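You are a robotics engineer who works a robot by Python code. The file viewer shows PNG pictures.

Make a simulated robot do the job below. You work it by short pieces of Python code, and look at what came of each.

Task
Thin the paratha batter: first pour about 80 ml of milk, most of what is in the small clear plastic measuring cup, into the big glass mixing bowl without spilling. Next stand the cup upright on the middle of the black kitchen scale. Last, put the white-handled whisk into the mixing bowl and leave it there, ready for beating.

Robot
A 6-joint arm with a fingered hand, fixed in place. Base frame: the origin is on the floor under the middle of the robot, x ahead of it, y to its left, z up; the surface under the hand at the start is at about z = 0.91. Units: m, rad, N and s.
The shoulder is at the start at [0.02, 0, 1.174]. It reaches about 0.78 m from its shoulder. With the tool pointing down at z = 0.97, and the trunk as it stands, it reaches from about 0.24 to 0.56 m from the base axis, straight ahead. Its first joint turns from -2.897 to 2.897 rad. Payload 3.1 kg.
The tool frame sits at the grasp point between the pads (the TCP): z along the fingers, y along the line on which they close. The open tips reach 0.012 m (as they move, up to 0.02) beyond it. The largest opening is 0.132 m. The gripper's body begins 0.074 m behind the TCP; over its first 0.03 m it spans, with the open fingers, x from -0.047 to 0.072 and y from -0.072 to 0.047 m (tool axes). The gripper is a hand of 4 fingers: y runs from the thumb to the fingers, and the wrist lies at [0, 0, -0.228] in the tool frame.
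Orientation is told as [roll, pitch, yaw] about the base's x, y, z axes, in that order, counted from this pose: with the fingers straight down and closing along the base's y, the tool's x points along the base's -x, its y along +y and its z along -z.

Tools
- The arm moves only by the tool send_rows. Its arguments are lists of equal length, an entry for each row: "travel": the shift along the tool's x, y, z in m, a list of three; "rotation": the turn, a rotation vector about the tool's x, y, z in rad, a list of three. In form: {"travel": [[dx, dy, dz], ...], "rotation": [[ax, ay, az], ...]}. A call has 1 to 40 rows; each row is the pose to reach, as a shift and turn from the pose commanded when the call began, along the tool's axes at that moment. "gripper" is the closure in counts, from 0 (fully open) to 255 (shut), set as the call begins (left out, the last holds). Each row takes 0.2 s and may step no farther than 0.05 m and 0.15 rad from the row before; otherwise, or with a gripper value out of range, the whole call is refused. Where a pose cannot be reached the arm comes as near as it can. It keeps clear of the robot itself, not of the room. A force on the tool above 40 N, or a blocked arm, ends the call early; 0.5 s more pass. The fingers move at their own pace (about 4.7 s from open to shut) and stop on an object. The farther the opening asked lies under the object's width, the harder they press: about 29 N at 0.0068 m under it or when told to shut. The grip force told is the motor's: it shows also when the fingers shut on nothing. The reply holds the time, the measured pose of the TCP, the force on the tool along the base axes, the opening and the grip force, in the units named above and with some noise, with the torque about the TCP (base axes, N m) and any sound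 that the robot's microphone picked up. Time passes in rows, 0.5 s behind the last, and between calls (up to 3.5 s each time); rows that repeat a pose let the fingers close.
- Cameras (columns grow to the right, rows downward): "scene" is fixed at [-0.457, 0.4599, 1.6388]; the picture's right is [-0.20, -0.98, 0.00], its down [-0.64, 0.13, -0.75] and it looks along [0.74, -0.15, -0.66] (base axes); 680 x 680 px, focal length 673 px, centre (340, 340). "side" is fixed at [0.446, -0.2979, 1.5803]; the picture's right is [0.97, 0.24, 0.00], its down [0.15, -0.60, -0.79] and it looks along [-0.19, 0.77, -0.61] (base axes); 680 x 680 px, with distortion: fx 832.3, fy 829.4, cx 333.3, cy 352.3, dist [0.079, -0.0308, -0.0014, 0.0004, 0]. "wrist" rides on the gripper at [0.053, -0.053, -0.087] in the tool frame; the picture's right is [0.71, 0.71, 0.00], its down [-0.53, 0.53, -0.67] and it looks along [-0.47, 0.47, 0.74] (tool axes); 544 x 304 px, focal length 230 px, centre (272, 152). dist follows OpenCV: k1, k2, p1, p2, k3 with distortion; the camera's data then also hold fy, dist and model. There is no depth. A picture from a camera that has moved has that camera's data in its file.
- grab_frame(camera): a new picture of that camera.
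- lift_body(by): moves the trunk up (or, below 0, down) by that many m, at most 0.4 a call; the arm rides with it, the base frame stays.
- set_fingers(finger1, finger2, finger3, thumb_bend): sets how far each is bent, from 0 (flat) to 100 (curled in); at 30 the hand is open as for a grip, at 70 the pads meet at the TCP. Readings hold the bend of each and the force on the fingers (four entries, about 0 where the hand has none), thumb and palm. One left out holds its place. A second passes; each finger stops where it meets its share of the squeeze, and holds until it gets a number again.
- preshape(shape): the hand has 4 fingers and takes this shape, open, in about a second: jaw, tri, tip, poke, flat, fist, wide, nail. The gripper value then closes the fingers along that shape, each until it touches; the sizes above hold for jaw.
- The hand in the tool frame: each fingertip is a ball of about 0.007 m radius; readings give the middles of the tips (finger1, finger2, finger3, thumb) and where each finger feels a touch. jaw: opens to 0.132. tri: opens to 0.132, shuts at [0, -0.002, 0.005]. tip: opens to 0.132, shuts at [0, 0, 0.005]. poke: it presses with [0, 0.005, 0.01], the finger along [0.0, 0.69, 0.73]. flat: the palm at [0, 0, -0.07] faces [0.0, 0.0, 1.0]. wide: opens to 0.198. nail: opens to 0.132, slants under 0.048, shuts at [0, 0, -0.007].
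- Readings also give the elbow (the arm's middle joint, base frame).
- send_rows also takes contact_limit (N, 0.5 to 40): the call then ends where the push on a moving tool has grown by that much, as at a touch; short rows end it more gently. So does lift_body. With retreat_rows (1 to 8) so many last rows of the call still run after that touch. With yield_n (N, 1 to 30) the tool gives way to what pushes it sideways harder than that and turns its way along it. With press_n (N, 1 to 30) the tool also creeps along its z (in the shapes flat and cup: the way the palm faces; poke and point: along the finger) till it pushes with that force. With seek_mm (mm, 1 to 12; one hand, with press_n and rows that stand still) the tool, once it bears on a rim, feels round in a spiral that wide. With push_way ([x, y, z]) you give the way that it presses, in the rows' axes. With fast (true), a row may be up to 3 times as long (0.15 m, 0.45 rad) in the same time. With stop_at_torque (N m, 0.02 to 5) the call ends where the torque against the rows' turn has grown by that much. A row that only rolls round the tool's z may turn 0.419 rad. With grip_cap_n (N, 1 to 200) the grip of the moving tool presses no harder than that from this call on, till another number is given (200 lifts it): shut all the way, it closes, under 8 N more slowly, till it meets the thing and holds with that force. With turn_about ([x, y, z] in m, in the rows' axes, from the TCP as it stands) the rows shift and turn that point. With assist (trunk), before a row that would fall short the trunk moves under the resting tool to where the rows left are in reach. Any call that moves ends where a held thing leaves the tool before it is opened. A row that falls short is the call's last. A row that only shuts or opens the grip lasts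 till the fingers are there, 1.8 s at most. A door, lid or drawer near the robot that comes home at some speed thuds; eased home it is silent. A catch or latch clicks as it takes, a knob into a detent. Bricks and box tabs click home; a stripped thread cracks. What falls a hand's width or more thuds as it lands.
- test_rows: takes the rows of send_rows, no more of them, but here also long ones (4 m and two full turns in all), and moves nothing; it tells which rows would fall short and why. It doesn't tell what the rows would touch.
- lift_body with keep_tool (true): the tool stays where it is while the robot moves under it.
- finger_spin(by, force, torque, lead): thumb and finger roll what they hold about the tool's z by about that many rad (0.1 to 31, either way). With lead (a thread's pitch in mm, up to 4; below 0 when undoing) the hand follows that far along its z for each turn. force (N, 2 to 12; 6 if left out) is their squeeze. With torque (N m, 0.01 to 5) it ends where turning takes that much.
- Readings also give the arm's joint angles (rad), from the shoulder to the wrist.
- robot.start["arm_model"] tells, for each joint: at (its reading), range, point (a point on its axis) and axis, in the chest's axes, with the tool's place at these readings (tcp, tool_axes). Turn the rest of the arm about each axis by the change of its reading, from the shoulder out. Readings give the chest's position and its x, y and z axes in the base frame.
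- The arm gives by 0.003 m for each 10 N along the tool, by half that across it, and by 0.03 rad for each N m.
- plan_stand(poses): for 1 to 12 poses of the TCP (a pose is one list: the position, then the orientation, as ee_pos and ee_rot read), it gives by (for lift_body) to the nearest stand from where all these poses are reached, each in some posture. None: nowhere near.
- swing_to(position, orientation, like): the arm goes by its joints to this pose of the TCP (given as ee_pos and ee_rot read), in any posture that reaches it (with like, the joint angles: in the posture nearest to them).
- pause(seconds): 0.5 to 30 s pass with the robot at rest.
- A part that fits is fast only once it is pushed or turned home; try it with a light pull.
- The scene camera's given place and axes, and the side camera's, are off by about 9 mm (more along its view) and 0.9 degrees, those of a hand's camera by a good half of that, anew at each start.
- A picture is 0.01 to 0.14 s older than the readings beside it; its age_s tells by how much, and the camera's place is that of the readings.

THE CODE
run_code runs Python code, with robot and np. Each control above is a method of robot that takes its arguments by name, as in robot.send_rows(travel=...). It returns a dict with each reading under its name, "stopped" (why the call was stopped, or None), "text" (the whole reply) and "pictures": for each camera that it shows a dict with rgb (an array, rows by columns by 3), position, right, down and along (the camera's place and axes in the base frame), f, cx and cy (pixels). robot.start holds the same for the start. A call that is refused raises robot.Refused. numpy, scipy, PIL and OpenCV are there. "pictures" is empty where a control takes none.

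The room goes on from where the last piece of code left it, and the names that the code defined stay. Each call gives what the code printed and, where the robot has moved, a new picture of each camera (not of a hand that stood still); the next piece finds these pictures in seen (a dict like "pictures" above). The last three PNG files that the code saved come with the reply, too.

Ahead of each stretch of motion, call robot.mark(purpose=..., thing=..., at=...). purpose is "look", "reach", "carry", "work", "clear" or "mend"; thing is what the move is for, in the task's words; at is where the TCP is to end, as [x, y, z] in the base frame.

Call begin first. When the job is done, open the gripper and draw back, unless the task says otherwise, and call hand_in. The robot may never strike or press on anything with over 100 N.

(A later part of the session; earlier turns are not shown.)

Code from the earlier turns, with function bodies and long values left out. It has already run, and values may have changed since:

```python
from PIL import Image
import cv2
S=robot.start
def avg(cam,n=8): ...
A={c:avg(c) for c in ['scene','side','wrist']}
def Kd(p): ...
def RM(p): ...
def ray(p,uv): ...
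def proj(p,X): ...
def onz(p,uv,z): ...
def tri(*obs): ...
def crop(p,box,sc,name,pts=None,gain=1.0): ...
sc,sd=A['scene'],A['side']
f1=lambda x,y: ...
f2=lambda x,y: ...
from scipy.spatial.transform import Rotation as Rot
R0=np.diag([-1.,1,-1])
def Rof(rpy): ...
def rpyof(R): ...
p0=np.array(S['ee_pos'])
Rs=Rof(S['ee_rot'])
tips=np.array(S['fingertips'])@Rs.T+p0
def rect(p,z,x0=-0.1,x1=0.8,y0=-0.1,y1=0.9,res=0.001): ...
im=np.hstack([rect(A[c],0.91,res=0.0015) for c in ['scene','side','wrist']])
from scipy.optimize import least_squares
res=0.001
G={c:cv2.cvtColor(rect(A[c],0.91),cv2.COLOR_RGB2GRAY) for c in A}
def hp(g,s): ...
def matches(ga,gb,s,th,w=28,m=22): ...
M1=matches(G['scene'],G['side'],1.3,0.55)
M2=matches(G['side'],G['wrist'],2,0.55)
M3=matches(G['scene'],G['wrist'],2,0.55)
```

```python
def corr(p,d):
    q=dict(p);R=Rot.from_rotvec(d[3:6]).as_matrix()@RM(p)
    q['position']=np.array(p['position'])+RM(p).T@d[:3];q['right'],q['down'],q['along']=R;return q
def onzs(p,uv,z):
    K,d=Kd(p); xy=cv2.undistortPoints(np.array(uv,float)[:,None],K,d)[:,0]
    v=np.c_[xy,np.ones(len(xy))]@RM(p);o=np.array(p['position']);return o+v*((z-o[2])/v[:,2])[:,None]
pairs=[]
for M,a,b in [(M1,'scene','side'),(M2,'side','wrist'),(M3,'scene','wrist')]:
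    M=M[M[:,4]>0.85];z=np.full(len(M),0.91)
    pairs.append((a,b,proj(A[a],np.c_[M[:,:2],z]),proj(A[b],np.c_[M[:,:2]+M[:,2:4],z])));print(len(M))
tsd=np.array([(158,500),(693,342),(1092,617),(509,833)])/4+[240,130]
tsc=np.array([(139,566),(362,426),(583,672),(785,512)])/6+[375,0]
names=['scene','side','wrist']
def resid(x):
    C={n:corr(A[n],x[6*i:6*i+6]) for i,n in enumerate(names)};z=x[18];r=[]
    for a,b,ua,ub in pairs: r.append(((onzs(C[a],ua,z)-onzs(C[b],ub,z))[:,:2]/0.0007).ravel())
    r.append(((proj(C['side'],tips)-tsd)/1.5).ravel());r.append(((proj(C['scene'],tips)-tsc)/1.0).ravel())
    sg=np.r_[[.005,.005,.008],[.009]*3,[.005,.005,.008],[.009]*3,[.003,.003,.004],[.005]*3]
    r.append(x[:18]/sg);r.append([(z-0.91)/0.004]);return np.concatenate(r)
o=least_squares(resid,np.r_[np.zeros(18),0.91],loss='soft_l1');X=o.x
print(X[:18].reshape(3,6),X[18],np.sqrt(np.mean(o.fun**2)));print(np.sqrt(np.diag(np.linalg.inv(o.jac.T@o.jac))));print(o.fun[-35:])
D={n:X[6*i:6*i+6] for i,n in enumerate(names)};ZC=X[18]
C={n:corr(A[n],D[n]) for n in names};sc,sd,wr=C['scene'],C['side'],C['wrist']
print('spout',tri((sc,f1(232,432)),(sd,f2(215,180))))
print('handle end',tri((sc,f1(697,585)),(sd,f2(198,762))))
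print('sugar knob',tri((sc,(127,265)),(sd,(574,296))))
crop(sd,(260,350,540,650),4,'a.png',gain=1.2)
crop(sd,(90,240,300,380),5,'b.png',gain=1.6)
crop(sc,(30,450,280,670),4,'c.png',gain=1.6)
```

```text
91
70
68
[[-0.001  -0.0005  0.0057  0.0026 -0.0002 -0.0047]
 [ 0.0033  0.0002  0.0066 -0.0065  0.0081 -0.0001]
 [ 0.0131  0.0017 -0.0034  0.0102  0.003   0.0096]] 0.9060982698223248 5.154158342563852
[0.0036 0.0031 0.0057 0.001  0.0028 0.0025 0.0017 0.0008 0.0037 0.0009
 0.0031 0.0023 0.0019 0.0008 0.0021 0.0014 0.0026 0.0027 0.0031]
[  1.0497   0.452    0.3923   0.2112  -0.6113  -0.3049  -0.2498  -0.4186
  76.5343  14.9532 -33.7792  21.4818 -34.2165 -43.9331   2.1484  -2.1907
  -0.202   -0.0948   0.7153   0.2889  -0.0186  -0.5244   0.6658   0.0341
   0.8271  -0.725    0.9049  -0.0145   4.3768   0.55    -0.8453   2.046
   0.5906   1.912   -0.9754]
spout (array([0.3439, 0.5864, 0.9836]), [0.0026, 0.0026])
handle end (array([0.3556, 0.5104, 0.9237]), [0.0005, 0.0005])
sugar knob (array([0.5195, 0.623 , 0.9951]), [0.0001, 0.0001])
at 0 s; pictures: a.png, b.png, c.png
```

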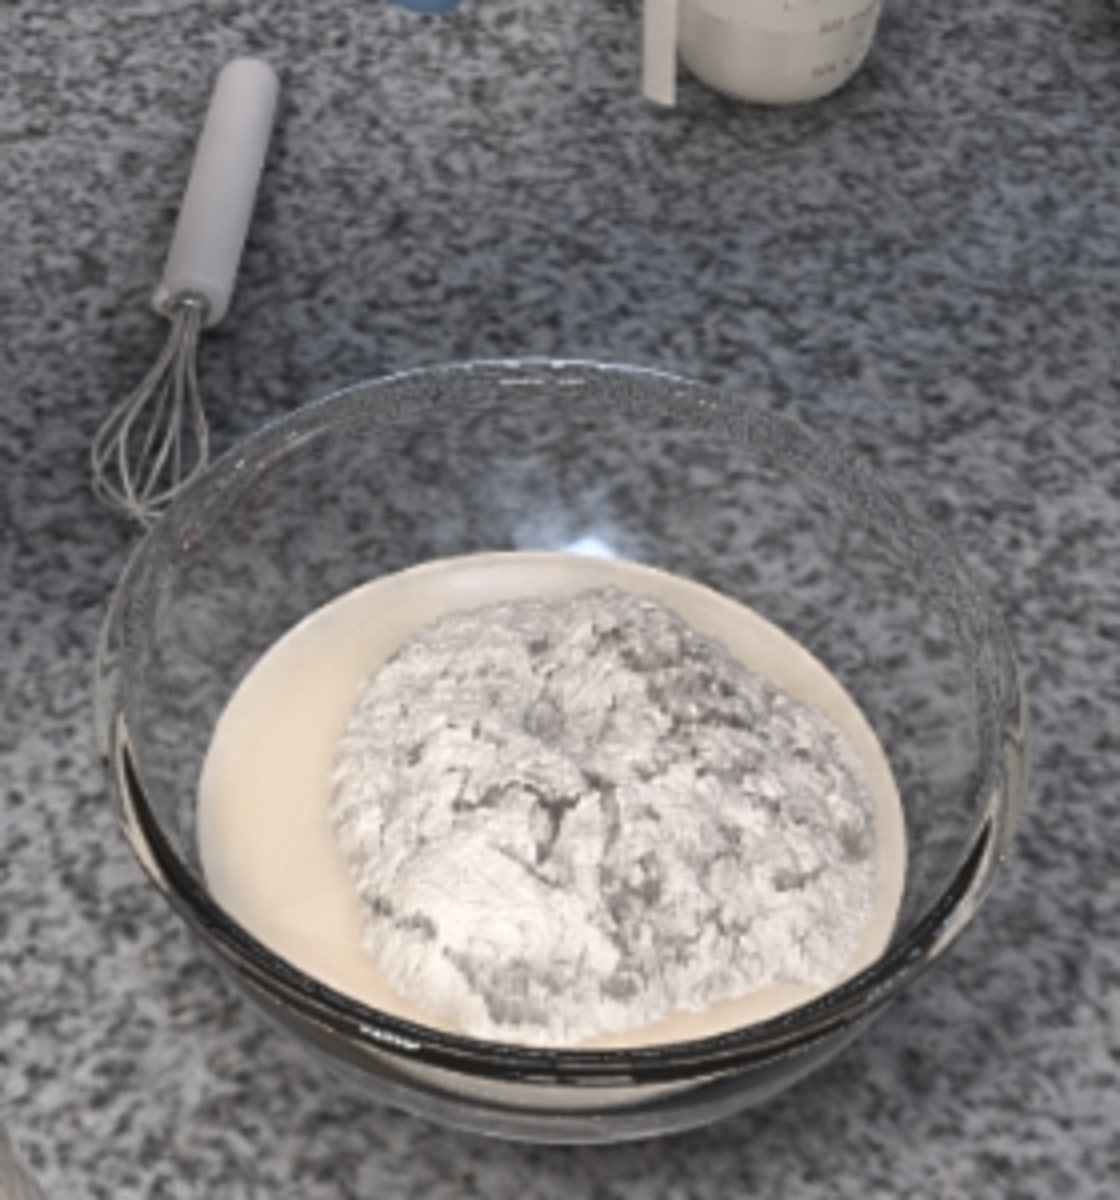

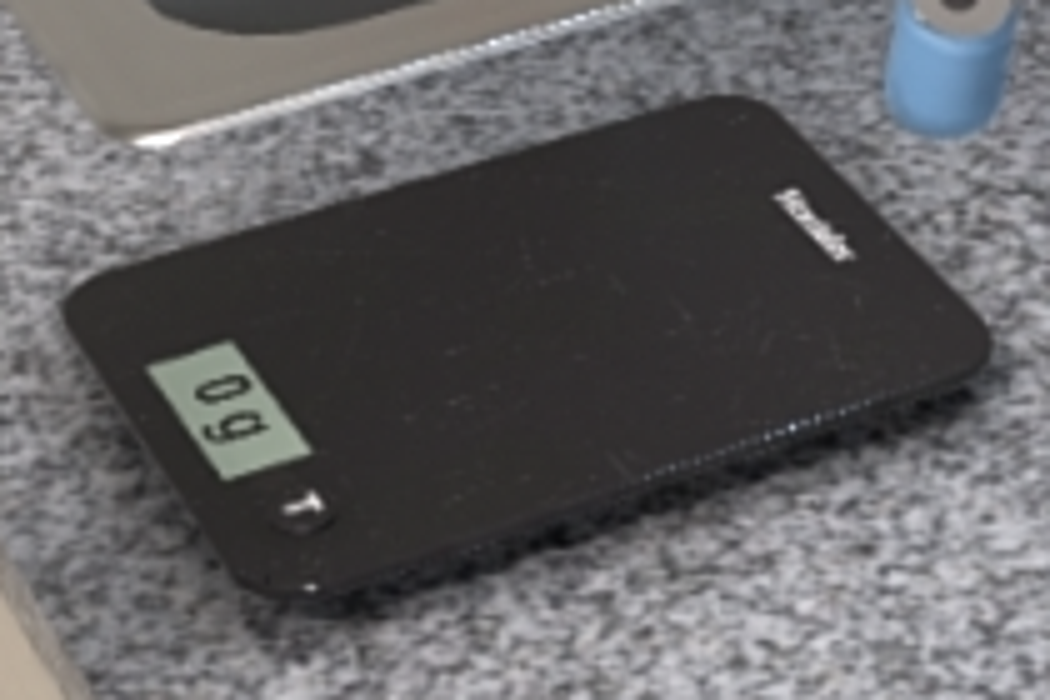

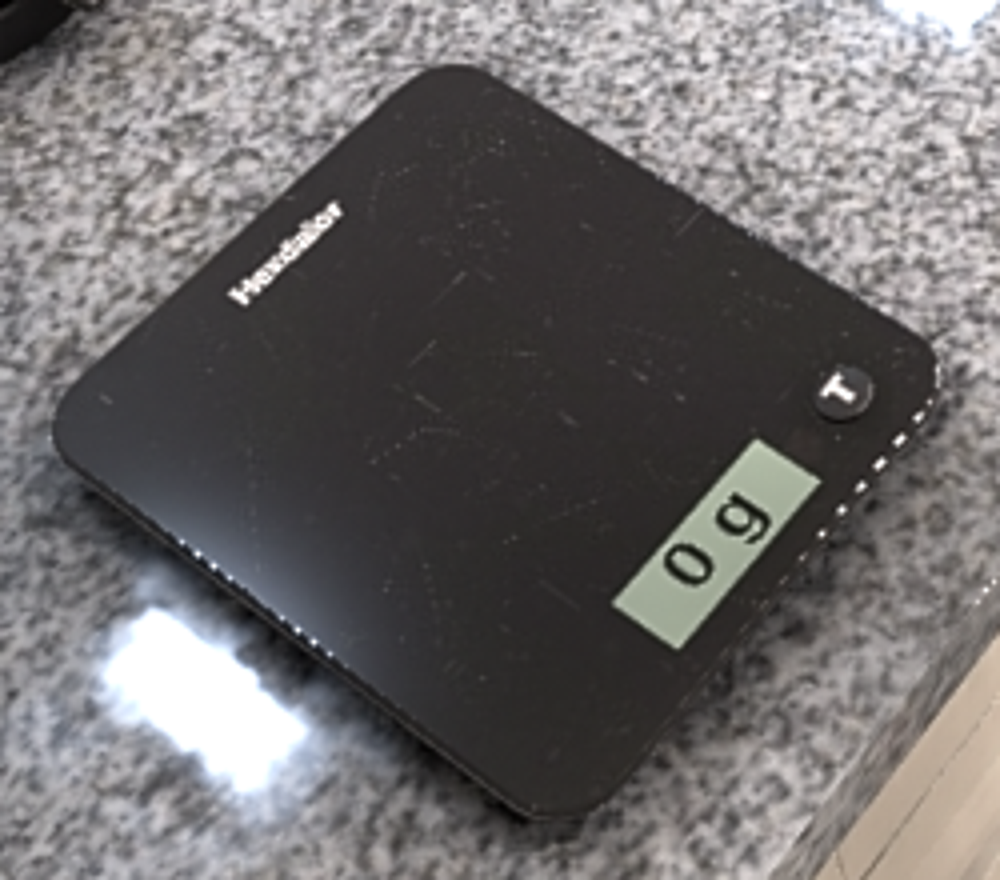

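```python
tsc=np.array([(583,672),(139,566),(362,426),(785,512)])/6+[375,0]
o=least_squares(resid,np.r_[np.zeros(18),0.91],loss='soft_l1');X=o.x
print(X[:18].reshape(3,6),X[18],np.sqrt(np.mean(o.fun**2)));print(o.fun[-35:])
D={n:X[6*i:6*i+6] for i,n in enumerate(names)};ZC=X[18]
C={n:corr(A[n],D[n]) for n in names};sc,sd,wr=C['scene'],C['side'],C['wrist']
print('spout',tri((sc,f1(232,432)),(sd,f2(215,180))))
print('handle end',tri((sc,f1(697,585)),(sd,f2(198,762))))
print('bump',tri((sc,f1(163,255)),(sd,f2(615,165))))
print('sugar knob',tri((sc,(127,265)),(sd,(574,296))))
def circ(obs,x0):
    def r(x): return np.concatenate([np.linalg.norm(onzs(p,uv,x[2])[:,:2]-x[:2],axis=1)-x[3] for p,uv in obs])
    o=least_squares(r,x0);return o.x,np.abs(o.fun).max()
rimsc=[f1(*q) for q in [(170,325),(200,255),(280,197),(390,173),(480,185),(545,225),(568,280),(545,345),(480,385),(400,415)]]
rimsd=[f2(*q) for q in [(430,150),(530,160),(620,195),(680,245),(702,305),(670,370),(580,417),(450,428),(340,410),(250,355),(212,280)]]
print('cup rim',circ([(sc,rimsc),(sd,rimsd)],[.38,.57,.98,.035]))
mlsc=[f1(*q) for q in [(270,405),(330,365),(420,347),(490,352),(560,485),(500,535),(400,568),(320,563),(255,535)]]
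mlsd=[f2(*q) for q in [(340,382),(420,372),(500,380),(560,405),(260,565),(340,605),(440,625),(520,620)]]
print('milk',circ([(sc,mlsc),(sd,mlsd)],[.38,.57,.95,.035]))
g1=lambda x,y:(200+x/4,240+y/4);g2=lambda x,y:(260+x/4,350+y/4)
b1=[g1(*q) for q in [(473,205),(500,135),(580,85),(740,55),(880,78),(970,140),(1004,225),(970,305),(870,362),(740,378),(600,352),(510,295)]]
b2=[g2(*q) for q in [(540,356),(330,402),(200,490),(115,620),(98,740),(150,890),(300,1030),(570,1087),(800,1040),(960,920),(1028,760),(985,590),(850,450),(700,380)]]
print('bowl rim',circ([(sc,b1),(sd,b2)],[.4,.2,.98,.1]))
l1=[g1(*q) for q in [(532,280),(570,220),(640,183),(740,171),(840,193),(910,240),(935,290)]]
l2=[g2(*q) for q in [(530,551),(380,578),(260,660),(198,800),(215,900),(700,585),(830,685),(903,830),(895,930)]]
l3=[(x/2,y/2) for x,y in [(504,70),(525,130),(590,163),(655,135),(685,55),(665,5)]]
print('batter',circ([(sc,l1),(sd,l2),(wr,l3)],[.4,.2,.95,.08]))
h1=lambda x,y:(30+x/4,450+y/4);h2=lambda x,y:(90+x/5,240+y/5)
for a,b in [((757,439),(313,453)),((821,481),(226,481)),((678,650),(146,367)),((613,603),(233,341)),((838,388),(303,504))]: print('disp',tri((sc,h1(*a)),(sd,h2(*b))))
print('whisk butt',tri((sc,g1(80,697)),(sd,g2(250,75))))
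print('whisk neck',tri((sc,g1(380,628)),(sd,g2(190,303))))
print('whisk tip',tri((sc,g1(596,577)),(sd,g2(140,515))))
```

```text
[[ 0.0013 -0.0064  0.0133  0.0027 -0.0023 -0.0066]
 [ 0.0022  0.0001  0.0069 -0.0066  0.0058 -0.0018]
 [ 0.0102  0.0016 -0.0053  0.0103  0.0048  0.0074]] 0.9119000916607785 2.1393857993274286
[ 0.8457  0.5328  0.0941  0.1627 -0.6765 -0.438  -0.1369 -0.3896  0.0413
 -0.1344  0.2922  0.5267 -0.1595 -0.9597 -0.0945 -0.063   0.2513 -1.2817
  1.6589  0.2991 -0.253  -0.7291  0.4344  0.0295  0.8642 -0.7338  0.6468
 -0.201   3.3839  0.5359 -1.3206  2.0621  0.9583  1.4855  0.475 ]
spout (array([0.3461, 0.579 , 0.9888]), [0.0025, 0.0025])
handle end (array([0.3576, 0.5036, 0.9294]), [0.0005, 0.0005])
bump (array([0.4053, 0.5939, 0.9888]), [0.0, 0.0])
sugar knob (array([0.5203, 0.6148, 1.0002]), [0.0001, 0.0001])
cup rim (array([0.3852, 0.5554, 0.9885, 0.0374]), np.float64(0.0014681790985849805))
milk (array([0.3856, 0.5558, 0.948 , 0.0332]), np.float64(0.0007620699487425886))
bowl rim (array([0.3773, 0.2155, 0.9899, 0.1056]), np.float64(0.0036674749289588304))
batter (array([0.3769, 0.2156, 0.9454, 0.0824]), np.float64(0.0019876345092267877))
disp (array([-0.0049,  0.5102,  0.9299]), [0.0001, 0.0001])
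disp (array([-0.0218,  0.4933,  0.9297]), [0.0002, 0.0002])
disp (array([-0.0645,  0.5357,  0.9303]), [0.0001, 0.0001])
disp (array([-0.0471,  0.5527,  0.9303]), [0.0002, 0.0002])
disp (array([0.0043, 0.4852, 0.9333]), [0.0004, 0.0004])
whisk butt (array([0.2303, 0.4935, 0.9231]), [0.0005, 0.0005])
whisk neck (array([0.2408, 0.3843, 0.9251]), [0.0013, 0.0013])
whisk tip (array([0.2502, 0.3014, 0.9246]), [0.001, 0.001])
at 0 s; pictures: none, as the robot has not moved
```

```python
# drop outlier matches and refit
C={n:corr(A[n],D[n]) for n in names}
pp=[]
for a,b,ua,ub in pairs:
    e=np.linalg.norm((onzs(C[a],ua,ZC)-onzs(C[b],ub,ZC))[:,:2],axis=1);k=e<0.0012;print(a,b,k.sum(),len(k),np.median(e));pp.append((a,b,ua[k],ub[k]))
pairs=pp
o=least_squares(resid,X);X=o.x
print(X[:18].reshape(3,6),X[18],np.sqrt(np.mean(o.fun**2)))
D={n:X[6*i:6*i+6] for i,n in enumerate(names)};ZC=X[18]
C={n:corr(A[n],D[n]) for n in names};sc,sd,wr=C['scene'],C['side'],C['wrist']
print('cup rim',circ([(sc,rimsc),(sd,rimsd)],[.38,.57,.98,.035]))
print('milk',circ([(sc,mlsc),(sd,mlsd)],[.38,.57,.95,.035]))
bt1=[f1(*q) for q in [(290,630),(340,665),(410,678),(480,662),(540,625),(575,580)]]
bt2=[f2(*q) for q in [(270,705),(330,745),(400,767),(470,768),(540,745),(590,700)]]
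print('bottom',circ([(sc,bt1),(sd,bt2)],[.38,.57,.92,.03]))
print('bowl rim',circ([(sc,b1),(sd,b2)],[.4,.2,.98,.1]))
def ony(p,uv,y):
    o,v=ray(p,uv);return o+v*(y-o[1])/v[1]
for q in [(1024,374),(1072,544),(220,284),(165,433)]:
    print((ony(sd,np.array(q)/4+[240,130],p0[1]-0.008)-p0)@Rs)
for q in [(893,135),(355,85)]:
    print((ony(sd,np.array(q)/4+[240,130],p0[1])-p0)@Rs)
r=robot.grab_frame(camera='wrist');print(r.keys());print(r['text'])
im=rect(sc,0.929,x0=-0.12,x1=0.2,y0=0.42,y1=0.74,res=0.0004);Image.fromarray(np.clip(im*1.5,0,255).astype(np.uint8)).save('a.png')
crop(sd,(440,320,500,380),16,'b.png',gain=1.4)
```

```text
scene side 90 91 7.860149786116675e-05
side wrist 69 70 0.00012558343643963036
scene wrist 68 68 0.00014706613723647731
[[ 0.0008 -0.0054  0.011   0.0025 -0.0026 -0.0065]
 [ 0.0024  0.0003  0.0053 -0.0066  0.0062 -0.002 ]
 [ 0.0098  0.0019 -0.0057  0.0097  0.0044  0.0075]] 0.9109143292494296 0.3030620837253062
cup rim (array([0.3852, 0.5563, 0.9877, 0.0375]), np.float64(0.0014838431958815457))
milk (array([0.3856, 0.5567, 0.9471, 0.0333]), np.float64(0.0007441960522407004))
bottom (array([0.3857, 0.5572, 0.9146, 0.0285]), np.float64(0.0007547313479878311))
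bowl rim (array([0.3773, 0.2155, 0.9891, 0.1059]), np.float64(0.003635613769960952))
[-0.0586 -0.0081 -0.0385]
[-0.0685 -0.008  -0.0121]
[ 0.0586 -0.0081 -0.0383]
[ 0.0683 -0.008  -0.0119]
[-0.0364 -0.0002 -0.0684]
[ 0.04   -0.0002 -0.0679]
dict_keys(['stopped', 'text', 'taken', 'pictures'])
taken
at 0 s; pictures: a.png, b.png
```

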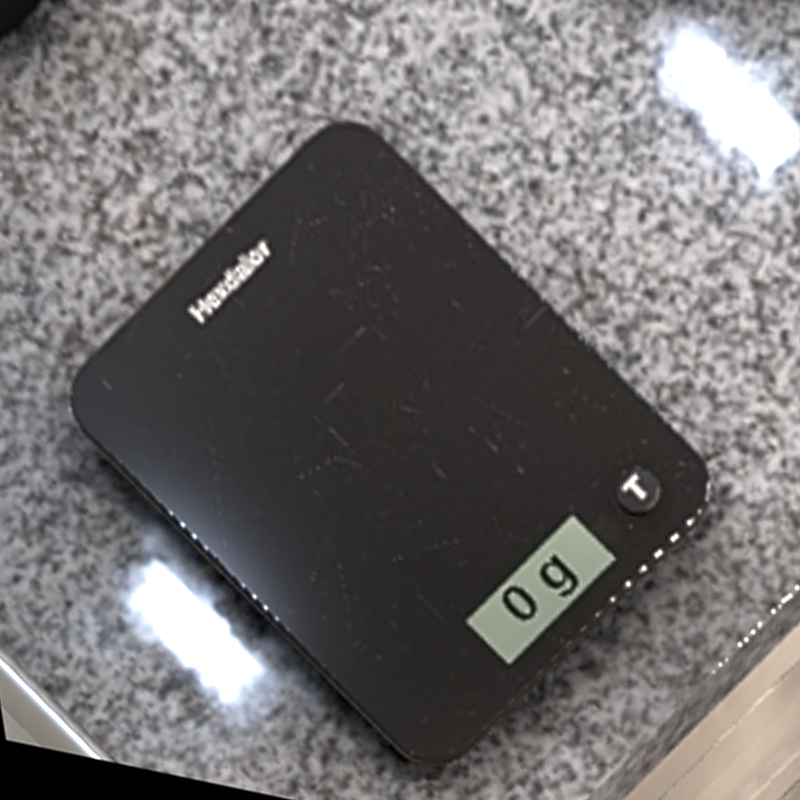

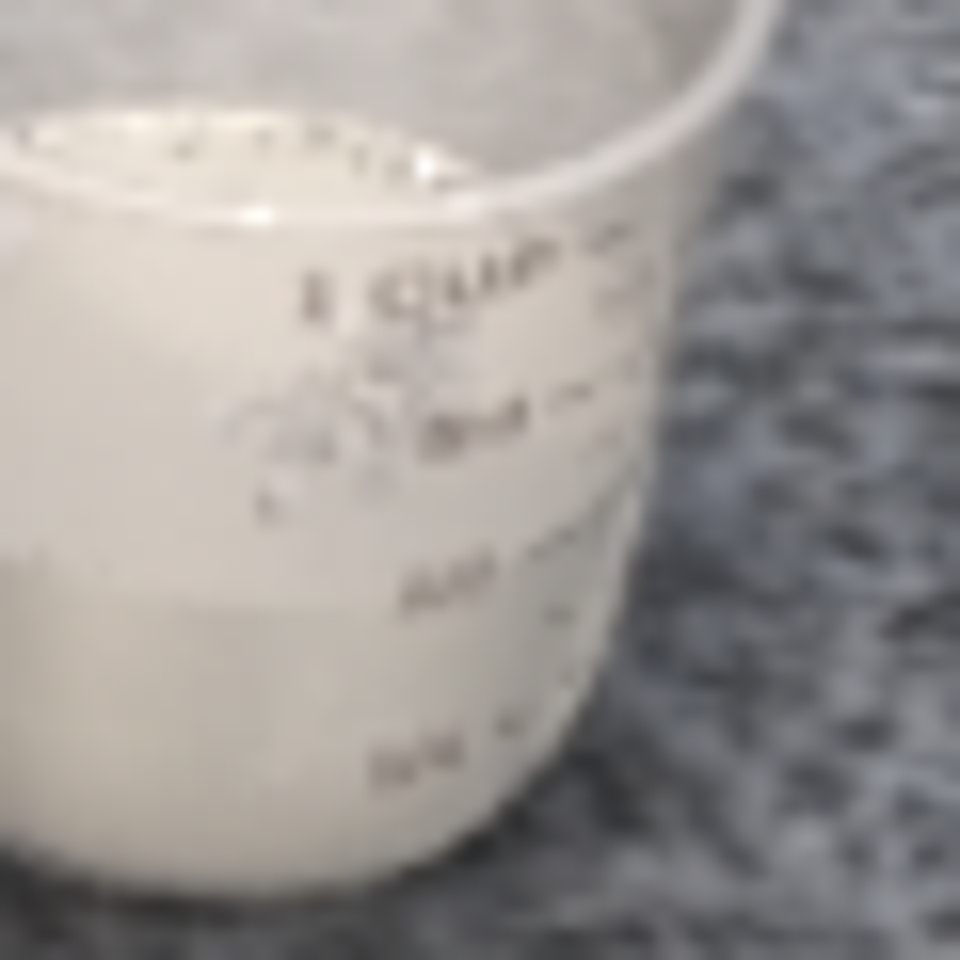

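```python
CUP=np.array([0.3854,0.5566]);ZR=0.9882
def rout(z): return 0.030+(0.0378-0.030)*(z-ZC)/(ZR-ZC)
def oncone(p,uv,dr=0):
    o,v=ray(p,uv);t=np.arange(0.5,1.5,0.0001);P=o+t[:,None]*v
    i=np.argmax(np.linalg.norm(P[:,:2]-CUP,axis=1)<rout(P[:,2])+dr);return P[i]
for n,q in [('1/4',(418,765)),('1/2',(450,585)),('3/4',(472,425)),('1',(450,280)),('milk',(300,610))]:
    print(n,oncone(sd,(440+q[0]/16,320+q[1]/16),-0.0013 if n=='milk' else 0)[2]-ZC)
print('spout',onz(sc,f1(232,432),ZR)[:2]-CUP,onz(sd,f2(215,180),ZR)[:2]-CUP)
print('handle end',tri((sc,f1(697,585)),(sd,f2(198,762)))[0][:2]-CUP)
print('kettle handle',tri((sc,(72,372)),(sd,(414,262))))
AM=S['arm_model'];AT=np.array(AM['at']);PT=np.array(AM['point']);AX=np.array(AM['axis']);RG=np.array(AM['range'])
CH=np.array(S['chest position']);CA=np.array(S['chest axes']).T
def fk(q,ch=None):
    ch=CH if ch is None else ch
    R=np.eye(3);t=np.zeros(3);pts=[]
    for i in range(7):
        pts.append(R@PT[i]+t)
        if i==2: continue
        Ri=Rot.from_rotvec(AX[i]/np.linalg.norm(AX[i])*(q[i]-AT[i])).as_matrix()
        t=t+R@(PT[i]-Ri@PT[i]);R=R@Ri
    return CA@(R@AM['tcp']+t)+ch,CA@R@np.array(AM['tool_axes']).T,np.array(pts)@CA.T+ch
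IDX=[0,1,3,4,5,6]
def ik(p,R,q0,ch=None):
    def full(x): q=np.zeros(7);q[IDX]=x;return q
    def r(x):
        a,b,_=fk(full(x),ch);return np.r_[a-p,0.2*Rot.from_matrix(b@R.T).as_rotvec()]
    o=least_squares(r,np.clip(np.array(q0)[IDX],RG[IDX,0]+1e-3,RG[IDX,1]-1e-3),bounds=(RG[IDX,0],RG[IDX,1]))
    return full(o.x),np.linalg.norm(o.fun)
q0=np.array(S['joint angles']);print(fk(q0)[0])
rad=np.radians
def Rz(a): return Rot.from_euler('z',a).as_matrix()
def Rx(a): return Rot.from_euler('x',a).as_matrix()
def Ry(a): return Rot.from_euler('y',a).as_matrix()
def Rgrasp(az,al,camaz): # camaz: camera direction relative to forward
    return Rz(az)@Ry(-al)@Rz(camaz-rad(225))@R0
G=np.r_[CUP,ZC+0.047]
for camaz in [-90,180]:
  for al in [31,33,35]:
    R=Rgrasp(rad(59),rad(al),rad(camaz));p=G-0.012*R[:,2];q,e=ik(p,R,q0);print(camaz,al,q,round(e,4),robot.plan_stand(poses=[list(p)+list(rpyof(R))])['text'])
  for az in [20,40,60,80]:
    qq=q
    for th in [0,40,70]:
        Rc=Rz(rad(az))@Rx(-rad(th));R=Rc@Rgrasp(0,rad(33),rad(camaz))
        lip=np.array([0.377,0.2155,1.10 if th==0 else 1.04]);p=lip-Rc@[0,0.046,0.03]-0.012*R[:,2]
        qq,e=ik(p,R,qq);print('   ',az,th,qq,round(e,4),fk(qq)[2][5])
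```

```text
1/4 0.01751721672567541
1/2 0.036776720478861935
3/4 0.05374298270254774
1 0.06959992548873717
milk 0.03546425764741634
spout [-0.0363  0.025 ] [-0.0403  0.0191]
handle end [-0.0279 -0.0523]
kettle handle (array([0.3087, 0.6924, 0.972 ]), [0.0012, 0.0012])
[0.3735 0.1378 1.3109]
-90 31 [-0.982   1.3056  0.      0.5739  0.0372  0.722  -2.425 ] 0.0 by: None
-90 33 [-0.9813  1.2496  0.      0.704   0.0457  0.6131 -2.4342] 0.0 by: None
-90 35 [-0.9807  1.2101  0.      0.8022  0.0566  0.5197 -2.4454] 0.0 by: None
    20 0 [-0.4727  0.1262  0.      2.248  -0.335   0.206  -1.9239] 0.0 [0.27   0.1276 1.2712]
    20 40 [-0.8594  0.4264  0.      2.147  -1.3477  0.8559 -0.9639] 0.0 [0.2286 0.2411 1.2007]
    20 70 [-1.0318  0.6907  0.      1.9616 -1.3637  1.351  -1.0905] 0.0 [0.2046 0.3072 1.1417]
    40 0 [-0.3753  0.1896  0.      2.1326  0.3982  0.3136 -3.002 ] 0.0126 [0.3049 0.1122 1.2776]
    40 40 [-0.398   0.2474  0.      2.4312  0.0665 -0.3672 -3.002 ] 0.0724 [0.2519 0.0974 1.2054]
    40 70 [-0.313   0.0733  0.      2.417  -0.3522 -0.23   -3.002 ] 0.1542 [0.2532 0.0755 1.2511]
    60 0 [-0.4322  0.268   0.      1.9709  0.1966  0.4619 -3.002 ] 0.0518 [0.328  0.1419 1.2891]
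    60 40 [-0.3834  0.267   0.      2.3378 -0.2497 -0.2849 -3.002 ] 0.0358 [0.2731 0.102  1.2152]
    60 70 [-0.3078  0.1211  0.      2.3918 -0.5661 -0.3385 -3.002 ] 0.1163 [0.2617 0.0768 1.2439]
    80 0 [-0.5222  0.3193  0.      1.8964  0.017   0.505  -3.002 ] 0.0939 [0.328  0.177  1.2888]
    80 40 [-0.3572  0.3288  0.      2.3109 -0.5523 -0.4013 -3.002 ] 0.0026 [0.2832 0.0982 1.2025]
    80 70 [-0.2596  0.2046  0.      2.3594 -0.8133 -0.5212 -3.002 ] 0.0853 [0.2765 0.0681 1.2282]
180 31 [-0.9821  1.3052  0.      0.5747  0.0371  0.7215 -0.8541] 0.0 by: None
180 33 [-0.9814  1.2494  0.      0.7045  0.0457  0.6128 -0.8632] 0.0 by: None
180 35 [-0.9808  1.21    0.      0.8026  0.0565  0.5194 -0.8745] 0.0 by: None
    20 0 [-0.4729  0.1262  0.      2.2481 -0.3357  0.206  -0.3522] 0.0 [0.2699 0.1277 1.2712]
    20 40 [-0.8595  0.4265  0.      2.1471 -1.3478  0.8559  0.6071] 0.0 [0.2286 0.2411 1.2006]
    20 70 [-1.0318  0.6909  0.      1.9616 -1.3637  1.3509  0.4806] 0.0 [0.2045 0.3072 1.1417]
    40 0 [-0.3241  0.1924  0.      2.1582  0.6922  0.317  -1.7706] 0.0 [0.3065 0.0963 1.2712]
    40 40 [-0.7361  0.3362  0.      2.3088  1.3016 -0.6192 -2.4231] 0.0 [0.2289 0.1888 1.2008]
    40 70 [-0.9794  0.5654  0.      2.2584  1.3547 -1.1944 -2.4848] 0.0 [0.1836 0.2427 1.1419]
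    60 0 [-0.2345  0.3092  0.      1.988   0.8075  0.5791 -2.229 ] 0.0 [0.3516 0.0793 1.2712]
    60 40 [-0.5527  0.3004  0.      2.3718  0.5347 -0.4381 -2.086 ] 0.0 [0.2469 0.1397 1.2008]
    60 70 [-0.8134  0.4855  0.      2.4723  0.7797 -1.146  -2.2951] 0.0 [0.186  0.1749 1.1419]
    80 0 [-0.2043  0.4529  0.      1.7613  0.7435  0.8443 -2.4613] 0.0 [0.3997 0.0788 1.2712]
    80 40 [-0.4442  0.2874  0.      2.1433  1.1013  0.0603 -3.002 ] 0.0427 [0.3025 0.1344 1.2452]
    80 70 [-0.5305  0.4601  0.      2.5498  0.1055 -1.1489 -2.175 ] 0.0 [0.2114 0.112  1.1418]
at 0 s; pictures: scene, wrist, side
```

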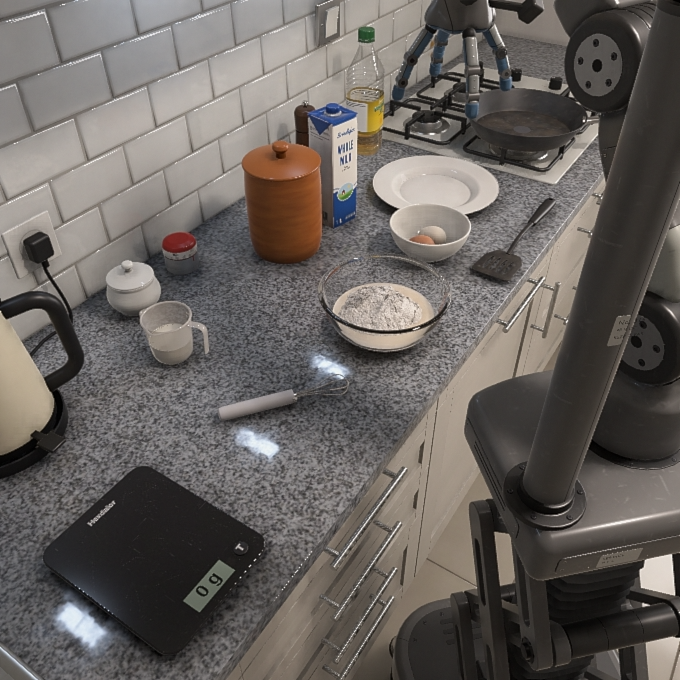

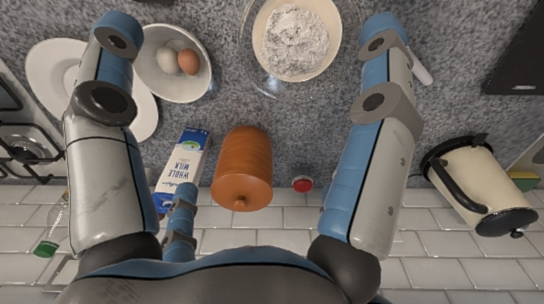

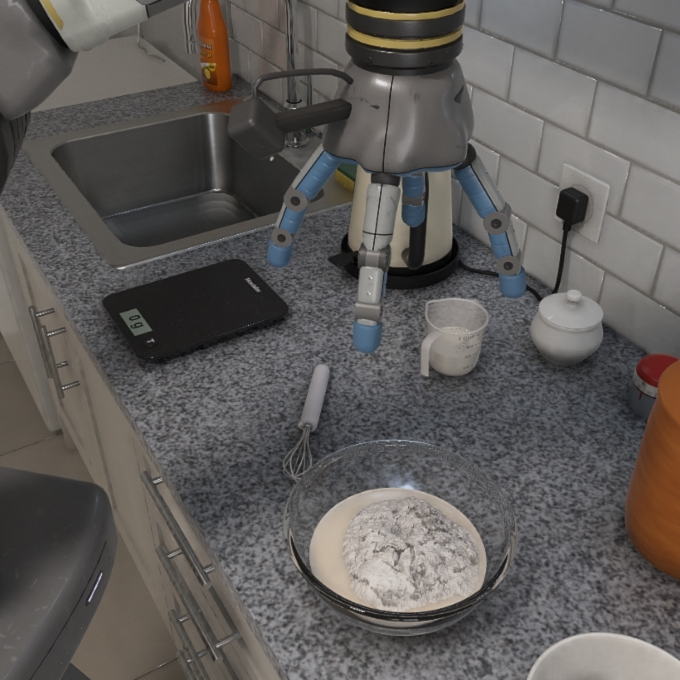

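```python
CMD={'p':fk(q0)[0]*0+np.array([0.3735,0.1385,1.3103]),'R':R0.copy()}
def rows_of(poses):
    p,R=CMD['p'],CMD['R']
    return dict(travel=[[float(x) for x in R.T@(a-p)] for a,b in poses],rotation=[[float(x) for x in Rot.from_matrix(R.T@b).as_rotvec()] for a,b in poses])
print(robot.plan_stand(poses=[list(S['ee_pos'])+list(S['ee_rot'])])['text'])
for camaz in [-90,180]:
  for al in [31,33,35,38,41]:
    R=Rgrasp(rad(59),rad(al),rad(camaz));p=G-0.012*R[:,2]
    print(camaz,al,robot.test_rows(**rows_of([(p-0.1*R[:,2],R),(p,R)]))['text'],robot.plan_stand(poses=[[float(x) for x in list(p)+list(rpyof(R))]])['text'])
```

```text
by: None
-90 31 every row is in reach
fingertips at the last pose, as now bent (base frame): [[0.404, 0.489, 0.938], [0.316, 0.541, 0.938], [0.361, 0.616, 0.991], [0.449, 0.564, 0.991]] by: None
-90 33 every row is in reach
fingertips at the last pose, as now bent (base frame): [[0.404, 0.49, 0.937], [0.317, 0.542, 0.937], [0.361, 0.615, 0.992], [0.449, 0.563, 0.993]] by: None
-90 35 every row is in reach
fingertips at the last pose, as now bent (base frame): [[0.404, 0.49, 0.935], [0.317, 0.543, 0.935], [0.36, 0.614, 0.994], [0.448, 0.562, 0.994]] by: None
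-90 38 every row is in reach
fingertips at the last pose, as now bent (base frame): [[0.405, 0.491, 0.933], [0.318, 0.544, 0.933], [0.359, 0.613, 0.996], [0.447, 0.56, 0.996]] by: 0.0
-90 41 every row is in reach
fingertips at the last pose, as now bent (base frame): [[0.406, 0.493, 0.931], [0.318, 0.545, 0.931], [0.358, 0.611, 0.997], [0.446, 0.559, 0.998]] by: 0.0
180 31 every row is in reach
fingertips at the last pose, as now bent (base frame): [[0.316, 0.541, 0.938], [0.361, 0.616, 0.991], [0.449, 0.564, 0.991], [0.404, 0.488, 0.938]] by: None
180 33 every row is in reach
fingertips at the last pose, as now bent (base frame): [[0.317, 0.542, 0.937], [0.361, 0.615, 0.992], [0.448, 0.563, 0.992], [0.404, 0.489, 0.936]] by: None
180 35 every row is in reach
fingertips at the last pose, as now bent (base frame): [[0.317, 0.543, 0.935], [0.36, 0.614, 0.994], [0.447, 0.562, 0.994], [0.405, 0.489, 0.935]] by: None
180 38 every row is in reach
fingertips at the last pose, as now bent (base frame): [[0.318, 0.544, 0.933], [0.359, 0.613, 0.996], [0.446, 0.56, 0.996], [0.405, 0.491, 0.932]] by: 0.0
180 41 every row is in reach
fingertips at the last pose, as now bent (base frame): [[0.318, 0.545, 0.931], [0.358, 0.611, 0.997], [0.445, 0.558, 0.997], [0.406, 0.492, 0.93]] by: 0.0
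at 0 s; pictures: scene, wrist, side
```

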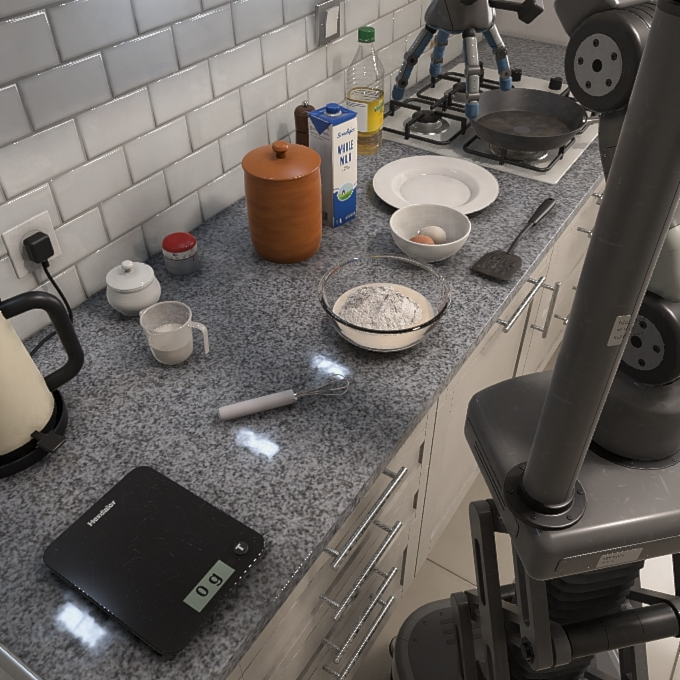

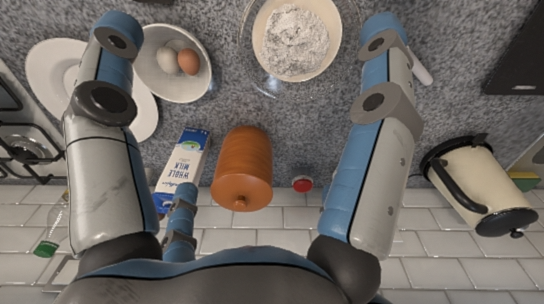

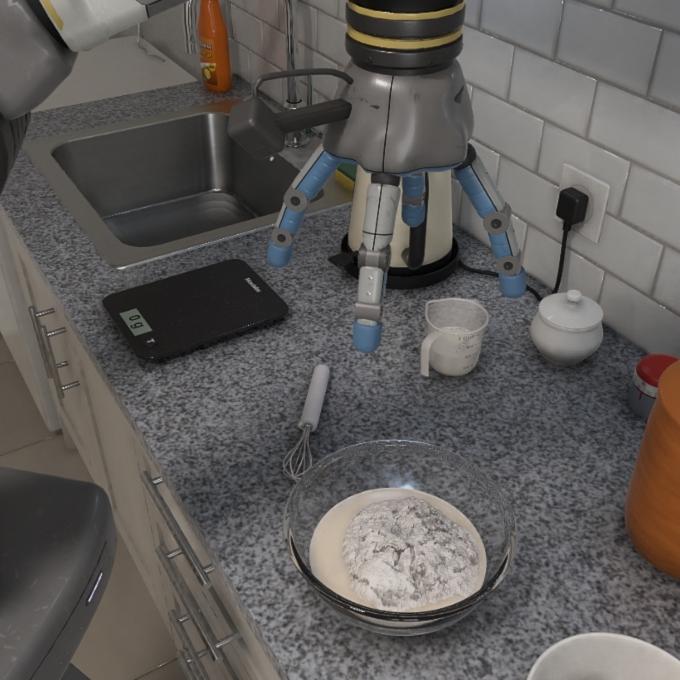

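```python
from scipy.spatial.transform import Slerp
from scipy.spatial import cKDTree
def finger(b):
    t=(b-30)/40;an=rad(np.array([34,20.5,14])*(1-t)+np.array([-3,-30,-42])*t);L=[0.0425,0.028,0.0175]
    P=[np.array([0.035,-0.0735])]
    for a,l in zip(an,L):
        for k in range(12): P.append(P[-1]+l/12*np.array([np.sin(a),np.cos(a)]))
    return np.array(P)
print(finger(30)[[12,24,36]],finger(70)[-1],finger(47)[[12,24,36]])
FD=np.array([[1,0],[0,1],[-1,0],[0,-1.]])
prof=np.c_[rout(np.linspace(ZC,ZR,200)),np.linspace(ZC,ZR,200)];prof[-6:,0]+=0.0006;T=cKDTree(prof)
def contacts(p,R):
    for d in FD:
        for b in np.arange(30,70,0.1):
            F=finger(b);W=np.c_[F[:,:1]*d,F[:,1]]@R.T+p;rr=np.linalg.norm(W[:,:2]-CUP,axis=1)
            dd,ii=T.query(np.c_[rr,W[:,2]]);k=dd.argmin()
            if dd[k]<0.0072:
                print('   bend %.1f seg %d tipr %.4f contact h %.4f tip h %.4f az %.0f'%(b,k,F[-1,0],prof[ii[k],1]-ZC,W[-1,2]-ZC,np.degrees(np.arctan2(*(W[k,:2]-CUP)[::-1]))));break
for al,h,fo in [(30,0.047,0),(30,0.047,0.003),(30,0.042,0.003),(31,0.045,0.003)]:
    R=Rgrasp(rad(60),rad(al),rad(-90));G=np.r_[CUP+fo*np.array([.5,.866]),ZC+h];p=G-0.012*R[:,2];print(al,h,fo,ik(p,R,q0));contacts(p,R)
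def ease(n):
    t=np.arange(1,n+1)/n;return t*t*(3-2*t)
def line(pa,Ra,pb,Rb,n):
    s=ease(n);Rr=Slerp([0,1],Rot.from_matrix([Ra,Rb]))(s).as_matrix();return [(pa+(pb-pa)*a,b) for a,b in zip(s,Rr)]
def joints(poses,q,show=1):
    for i,(a,b) in enumerate(poses):
        q2,e=ik(a,b,q)
        if i%show==0 or i==len(poses)-1: print(i,a,q2,'%.4f'%e,'dq %.2f'%np.abs(q2-q).max())
        q=q2
    return q
Rg=R;pg=p
PRE=line(CMD['p'],CMD['R'],pg-0.085*Rg[:,2],Rg,20);joints(PRE,q0,2)
```

```text
[[ 0.0588 -0.0383]
 [ 0.0686 -0.012 ]
 [ 0.0728  0.0049]] [0.0071 0.0062] [[ 0.0483 -0.0331]
 [ 0.0479 -0.0051]
 [ 0.0449  0.0121]]
30 0.047 0 (array([-0.9784,  1.3491,  0.    ,  0.4779,  0.0482,  0.7926, -2.4495]), np.float64(6.823652879845741e-11))
   bend 48.0 seg 36 tipr 0.0432 contact h 0.0322 tip h 0.0315 az -71
   bend 48.0 seg 36 tipr 0.0432 contact h 0.0322 tip h 0.0315 az -169
   bend 42.5 seg 26 tipr 0.0525 contact h 0.0773 tip h 0.0663 az 117
   bend 42.5 seg 26 tipr 0.0525 contact h 0.0773 tip h 0.0663 az 3
30 0.047 0.003 (array([-0.9788,  1.4136,  0.    ,  0.3478,  0.0451,  0.8582, -2.4449]), np.float64(2.082725016632778e-09))
   bend 46.9 seg 36 tipr 0.0450 contact h 0.0318 tip h 0.0310 az -68
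   bend 46.9 seg 36 tipr 0.0450 contact h 0.0318 tip h 0.0310 az -172
   bend 43.8 seg 26 tipr 0.0503 contact h 0.0773 tip h 0.0652 az 113
   bend 43.8 seg 26 tipr 0.0503 contact h 0.0773 tip h 0.0652 az 7
30 0.042 0.003 (array([-0.9788,  1.4263,  0.    ,  0.3404,  0.0453,  0.8528, -2.4452]), np.float64(1.2314247516410831e-08))
   bend 47.2 seg 36 tipr 0.0445 contact h 0.0268 tip h 0.0261 az -68
   bend 47.2 seg 36 tipr 0.0445 contact h 0.0268 tip h 0.0261 az -172
   bend 42.5 seg 22 tipr 0.0525 contact h 0.0773 tip h 0.0613 az 117
   bend 42.5 seg 22 tipr 0.0525 contact h 0.0773 tip h 0.0613 az 3
31 0.045 0.003 (array([-0.9784,  1.3488,  0.    ,  0.4939,  0.0514,  0.7596, -2.4524]), np.float64(9.405295932576552e-12))
   bend 46.9 seg 36 tipr 0.0450 contact h 0.0291 tip h 0.0285 az -67
   bend 46.9 seg 36 tipr 0.0450 contact h 0.0291 tip h 0.0285 az -173
   bend 43.2 seg 25 tipr 0.0513 contact h 0.0773 tip h 0.0642 az 115
   bend 43.2 seg 25 tipr 0.0513 contact h 0.0773 tip h 0.0642 az 5
0 [0.3734 0.1412 1.3083] [-0.3812  0.3839  0.      0.8546 -0.0012  1.8987 -1.2029] 0.0000 dq 0.02
2 [0.3728 0.1614 1.2938] [-0.4351  0.3493  0.      0.9662 -0.0096  1.7894 -1.2462] 0.0000 dq 0.07
4 [0.3717 0.1975 1.2679] [-0.5261  0.3179  0.      1.116  -0.0245  1.6137 -1.3255] 0.0000 dq 0.09
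6 [0.3702 0.2448 1.2339] [-0.6339  0.3183  0.      1.2518 -0.0436  1.4034 -1.4366] 0.0000 dq 0.11
8 [0.3686 0.299  1.195 ] [-0.7385  0.3633  0.      1.3447 -0.0621  1.182  -1.5781] 0.0000 dq 0.11
10 [0.3668 0.3554 1.1544] [-0.8259  0.4531  0.      1.3788 -0.0718  0.9734 -1.7492] 0.0000 dq 0.10
12 [0.3652 0.4096 1.1155] [-0.8904  0.5762  0.      1.349  -0.0617  0.8026 -1.9467] 0.0000 dq 0.10
14 [0.3637 0.457  1.0814] [-0.9333  0.7127  0.      1.2645 -0.0252  0.6885 -2.1571] 0.0000 dq 0.11
16 [0.3626 0.493  1.0555] [-0.9588  0.8368  0.      1.1539  0.0252  0.6341 -2.3446] 0.0000 dq 0.09
18 [0.362  0.5132 1.041 ] [-0.9708  0.9163  0.      1.0684  0.0611  0.6205 -2.4585] 0.0000 dq 0.04
19 [0.3619 0.5159 1.0391] [-0.9724  0.9278  0.      1.0552  0.0663  0.6198 -2.4743] 0.0000 dq 0.02
at 0 s; pictures: none, as the robot has not moved
```

```python
LOG=[]
def go(poses,show=True,**kw):
    r=robot.send_rows(**rows_of(poses),**kw);LOG.append(r)
    if r['stopped'] is None: CMD['p'],CMD['R']=poses[-1][0].copy(),poses[-1][1].copy()
    else: CMD['p'],CMD['R']=np.array(r['ee_pos']),Rof(r['ee_rot'])
    if show: print(r['text'])
    print('err',np.array(r['ee_pos'])-poses[-1][0],Rot.from_matrix(Rof(r['ee_rot'])@poses[-1][1].T).as_rotvec())
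    return r
AL=rad(32);AZ=rad(60)
Rg=Rgrasp(AZ,AL,rad(-90));G=np.r_[CUP+0.006*np.array([.5,.866]),ZC+0.048];pg=G-0.012*Rg[:,2]
print(ik(pg,Rg,q0));contacts(pg,Rg)
ppre=pg-0.075*Rg[:,2]+[0,0,0.005]
PRE=line(CMD['p'],CMD['R'],ppre,Rg,20)
print(robot.test_rows(**rows_of(PRE+[(pg,Rg)]))['text'])
robot.mark(purpose='reach',thing='measuring cup',at=[float(x) for x in pg])
r=go(PRE,gripper=25)
```

```text
(array([-0.9783,  1.3391,  0.    ,  0.5105,  0.0544,  0.7353, -2.4549]), np.float64(4.8973658735102674e-08))
   bend 45.6 seg 36 tipr 0.0472 contact h 0.0311 tip h 0.0304 az -64
   bend 45.6 seg 36 tipr 0.0472 contact h 0.0311 tip h 0.0304 az -176
   bend 45.0 seg 26 tipr 0.0483 contact h 0.0773 tip h 0.0663 az 111
   bend 45.0 seg 26 tipr 0.0483 contact h 0.0773 tip h 0.0663 az 9
every row is in reach
fingertips at the last pose, as now bent (base frame): [[0.408, 0.495, 0.939], [0.32, 0.546, 0.939], [0.363, 0.62, 0.993], [0.452, 0.57, 0.993]]
time: 5.0
ee_pos: [0.3639, 0.5203, 1.0386]
ee_rot: [-0.415, -0.383, 1.91]
force: [-0.9, -0.5, 0.5]
ft_torque: [-0.02, -0.01, -0.03]
opening: 0.1163
gripper_force: 0.1
shape: jaw
bend: [34.0, 34.0, 34.0, 35.0]
finger forces: [0.0, 0.1, 0.1, 0.0, 0.0, 0.1]
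fingertips: [[0.0662, 0.0005, 0.0053], [-0.0003, 0.0669, 0.0054], [-0.0658, -0.0003, 0.0046], [-0.0011, -0.0662, 0.0052]]
joint angles: [-0.972, 0.929, 0.0, 1.056, 0.07, 0.6, -2.475]
elbow: [0.1563, 0.1966, 1.3112]
joints allow a turn about the tool's z of: [5.411, -0.524]
trunk travel left (down, up): [-0.299, 0.087]
chest position: [0.0011, 0.0028, 1.1726]
chest axes: [[1.0, 0.0, -0.0009], [0.0, 1.0, -0.0019], [0.0009, 0.0019, 1.0]]
err [-0.0014 -0.0016  0.0009] [-0.0013  0.0006 -0.0042]
at 5 s; pictures: scene, wrist, side
```

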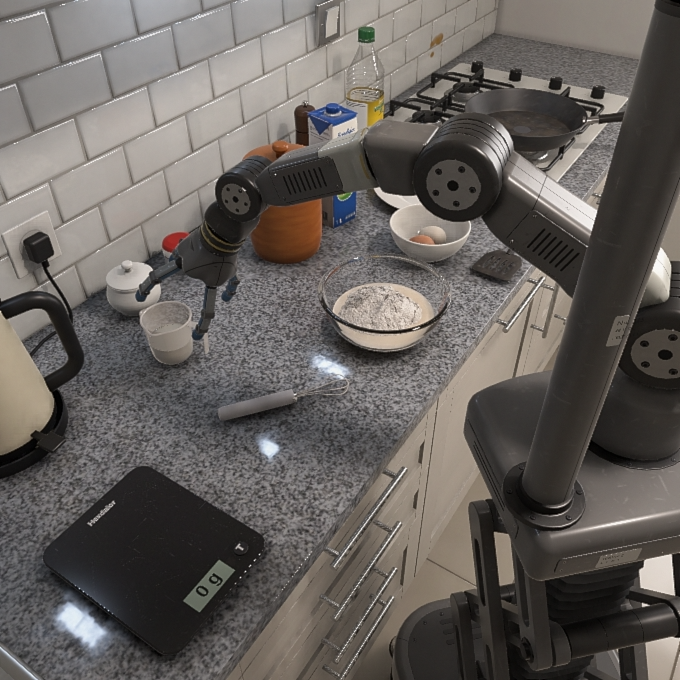

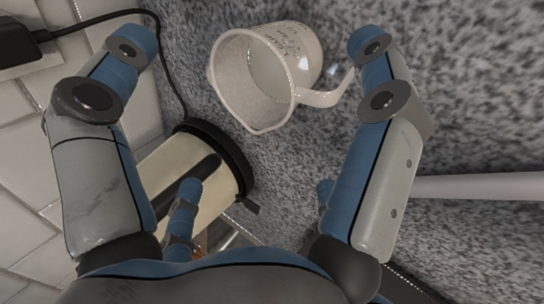

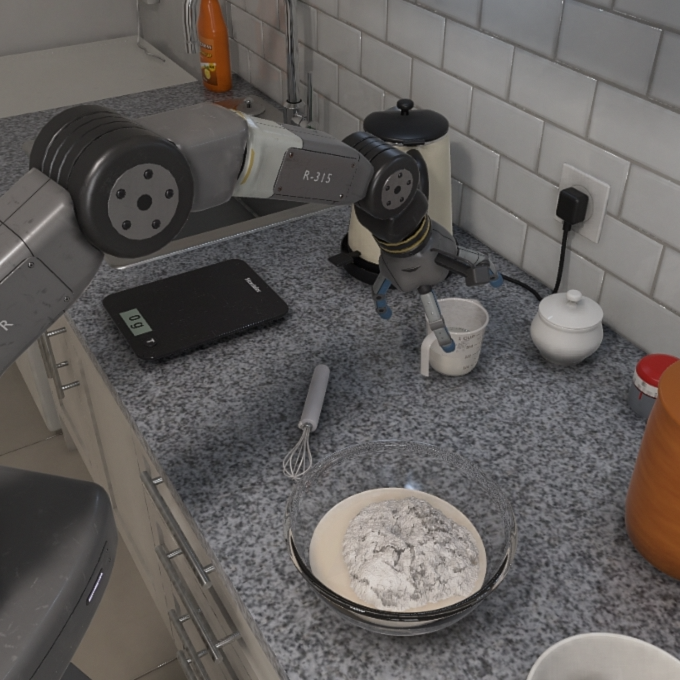

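```python
B={c:avg(c,6) for c in names};CB={n:corr(B[n],D[n]) for n in names}
r1=r;p1=np.array(r['ee_pos']);R1=Rof(r['ee_rot']);tips1=np.array(r['fingertips'])@R1.T+p1
an=np.linspace(0,2*np.pi,40)
def ring(c,rr,z): return np.c_[c[0]+rr*np.cos(an),c[1]+rr*np.sin(an),np.full(len(an),z)]
mod=np.vstack([ring(CUP,0.0375,0.9877),ring(CUP,0.0333,0.9471),ring(CUP,0.0285,0.9146)])
crop(CB['scene'],(120,240,260,380),7,'a.png',proj(CB['scene'],tips1),1.4)
crop(CB['side'],(360,250,520,390),7,'b.png',proj(CB['side'],tips1),1.4)
crop(CB['wrist'],(100,0,420,220),4,'c.png',proj(CB['wrist'],np.vstack([tips1,mod])))
print(B['wrist']['position'],R1.T@(B['wrist']['position']-p1),RM(B['wrist'])@R1)
print(Rs.T@(A['wrist']['position']-p0),RM(A['wrist'])@Rs)
print(fk(r['joint angles'],np.array(r['chest position']))[0])
```

```text
[0.4074 0.443  1.1144] [ 0.0527 -0.0555 -0.088 ] [[ 0.708   0.7062  0.0006]
 [-0.5241  0.5259 -0.6699]
 [-0.4734  0.474   0.7424]]
[ 0.0532 -0.0554 -0.0875] [[ 0.707   0.7072 -0.0019]
 [-0.5258  0.5238 -0.6703]
 [-0.473   0.4749  0.7421]]
[0.3629 0.52   1.0395]
at 5 s; pictures: a.png, b.png, c.png
```

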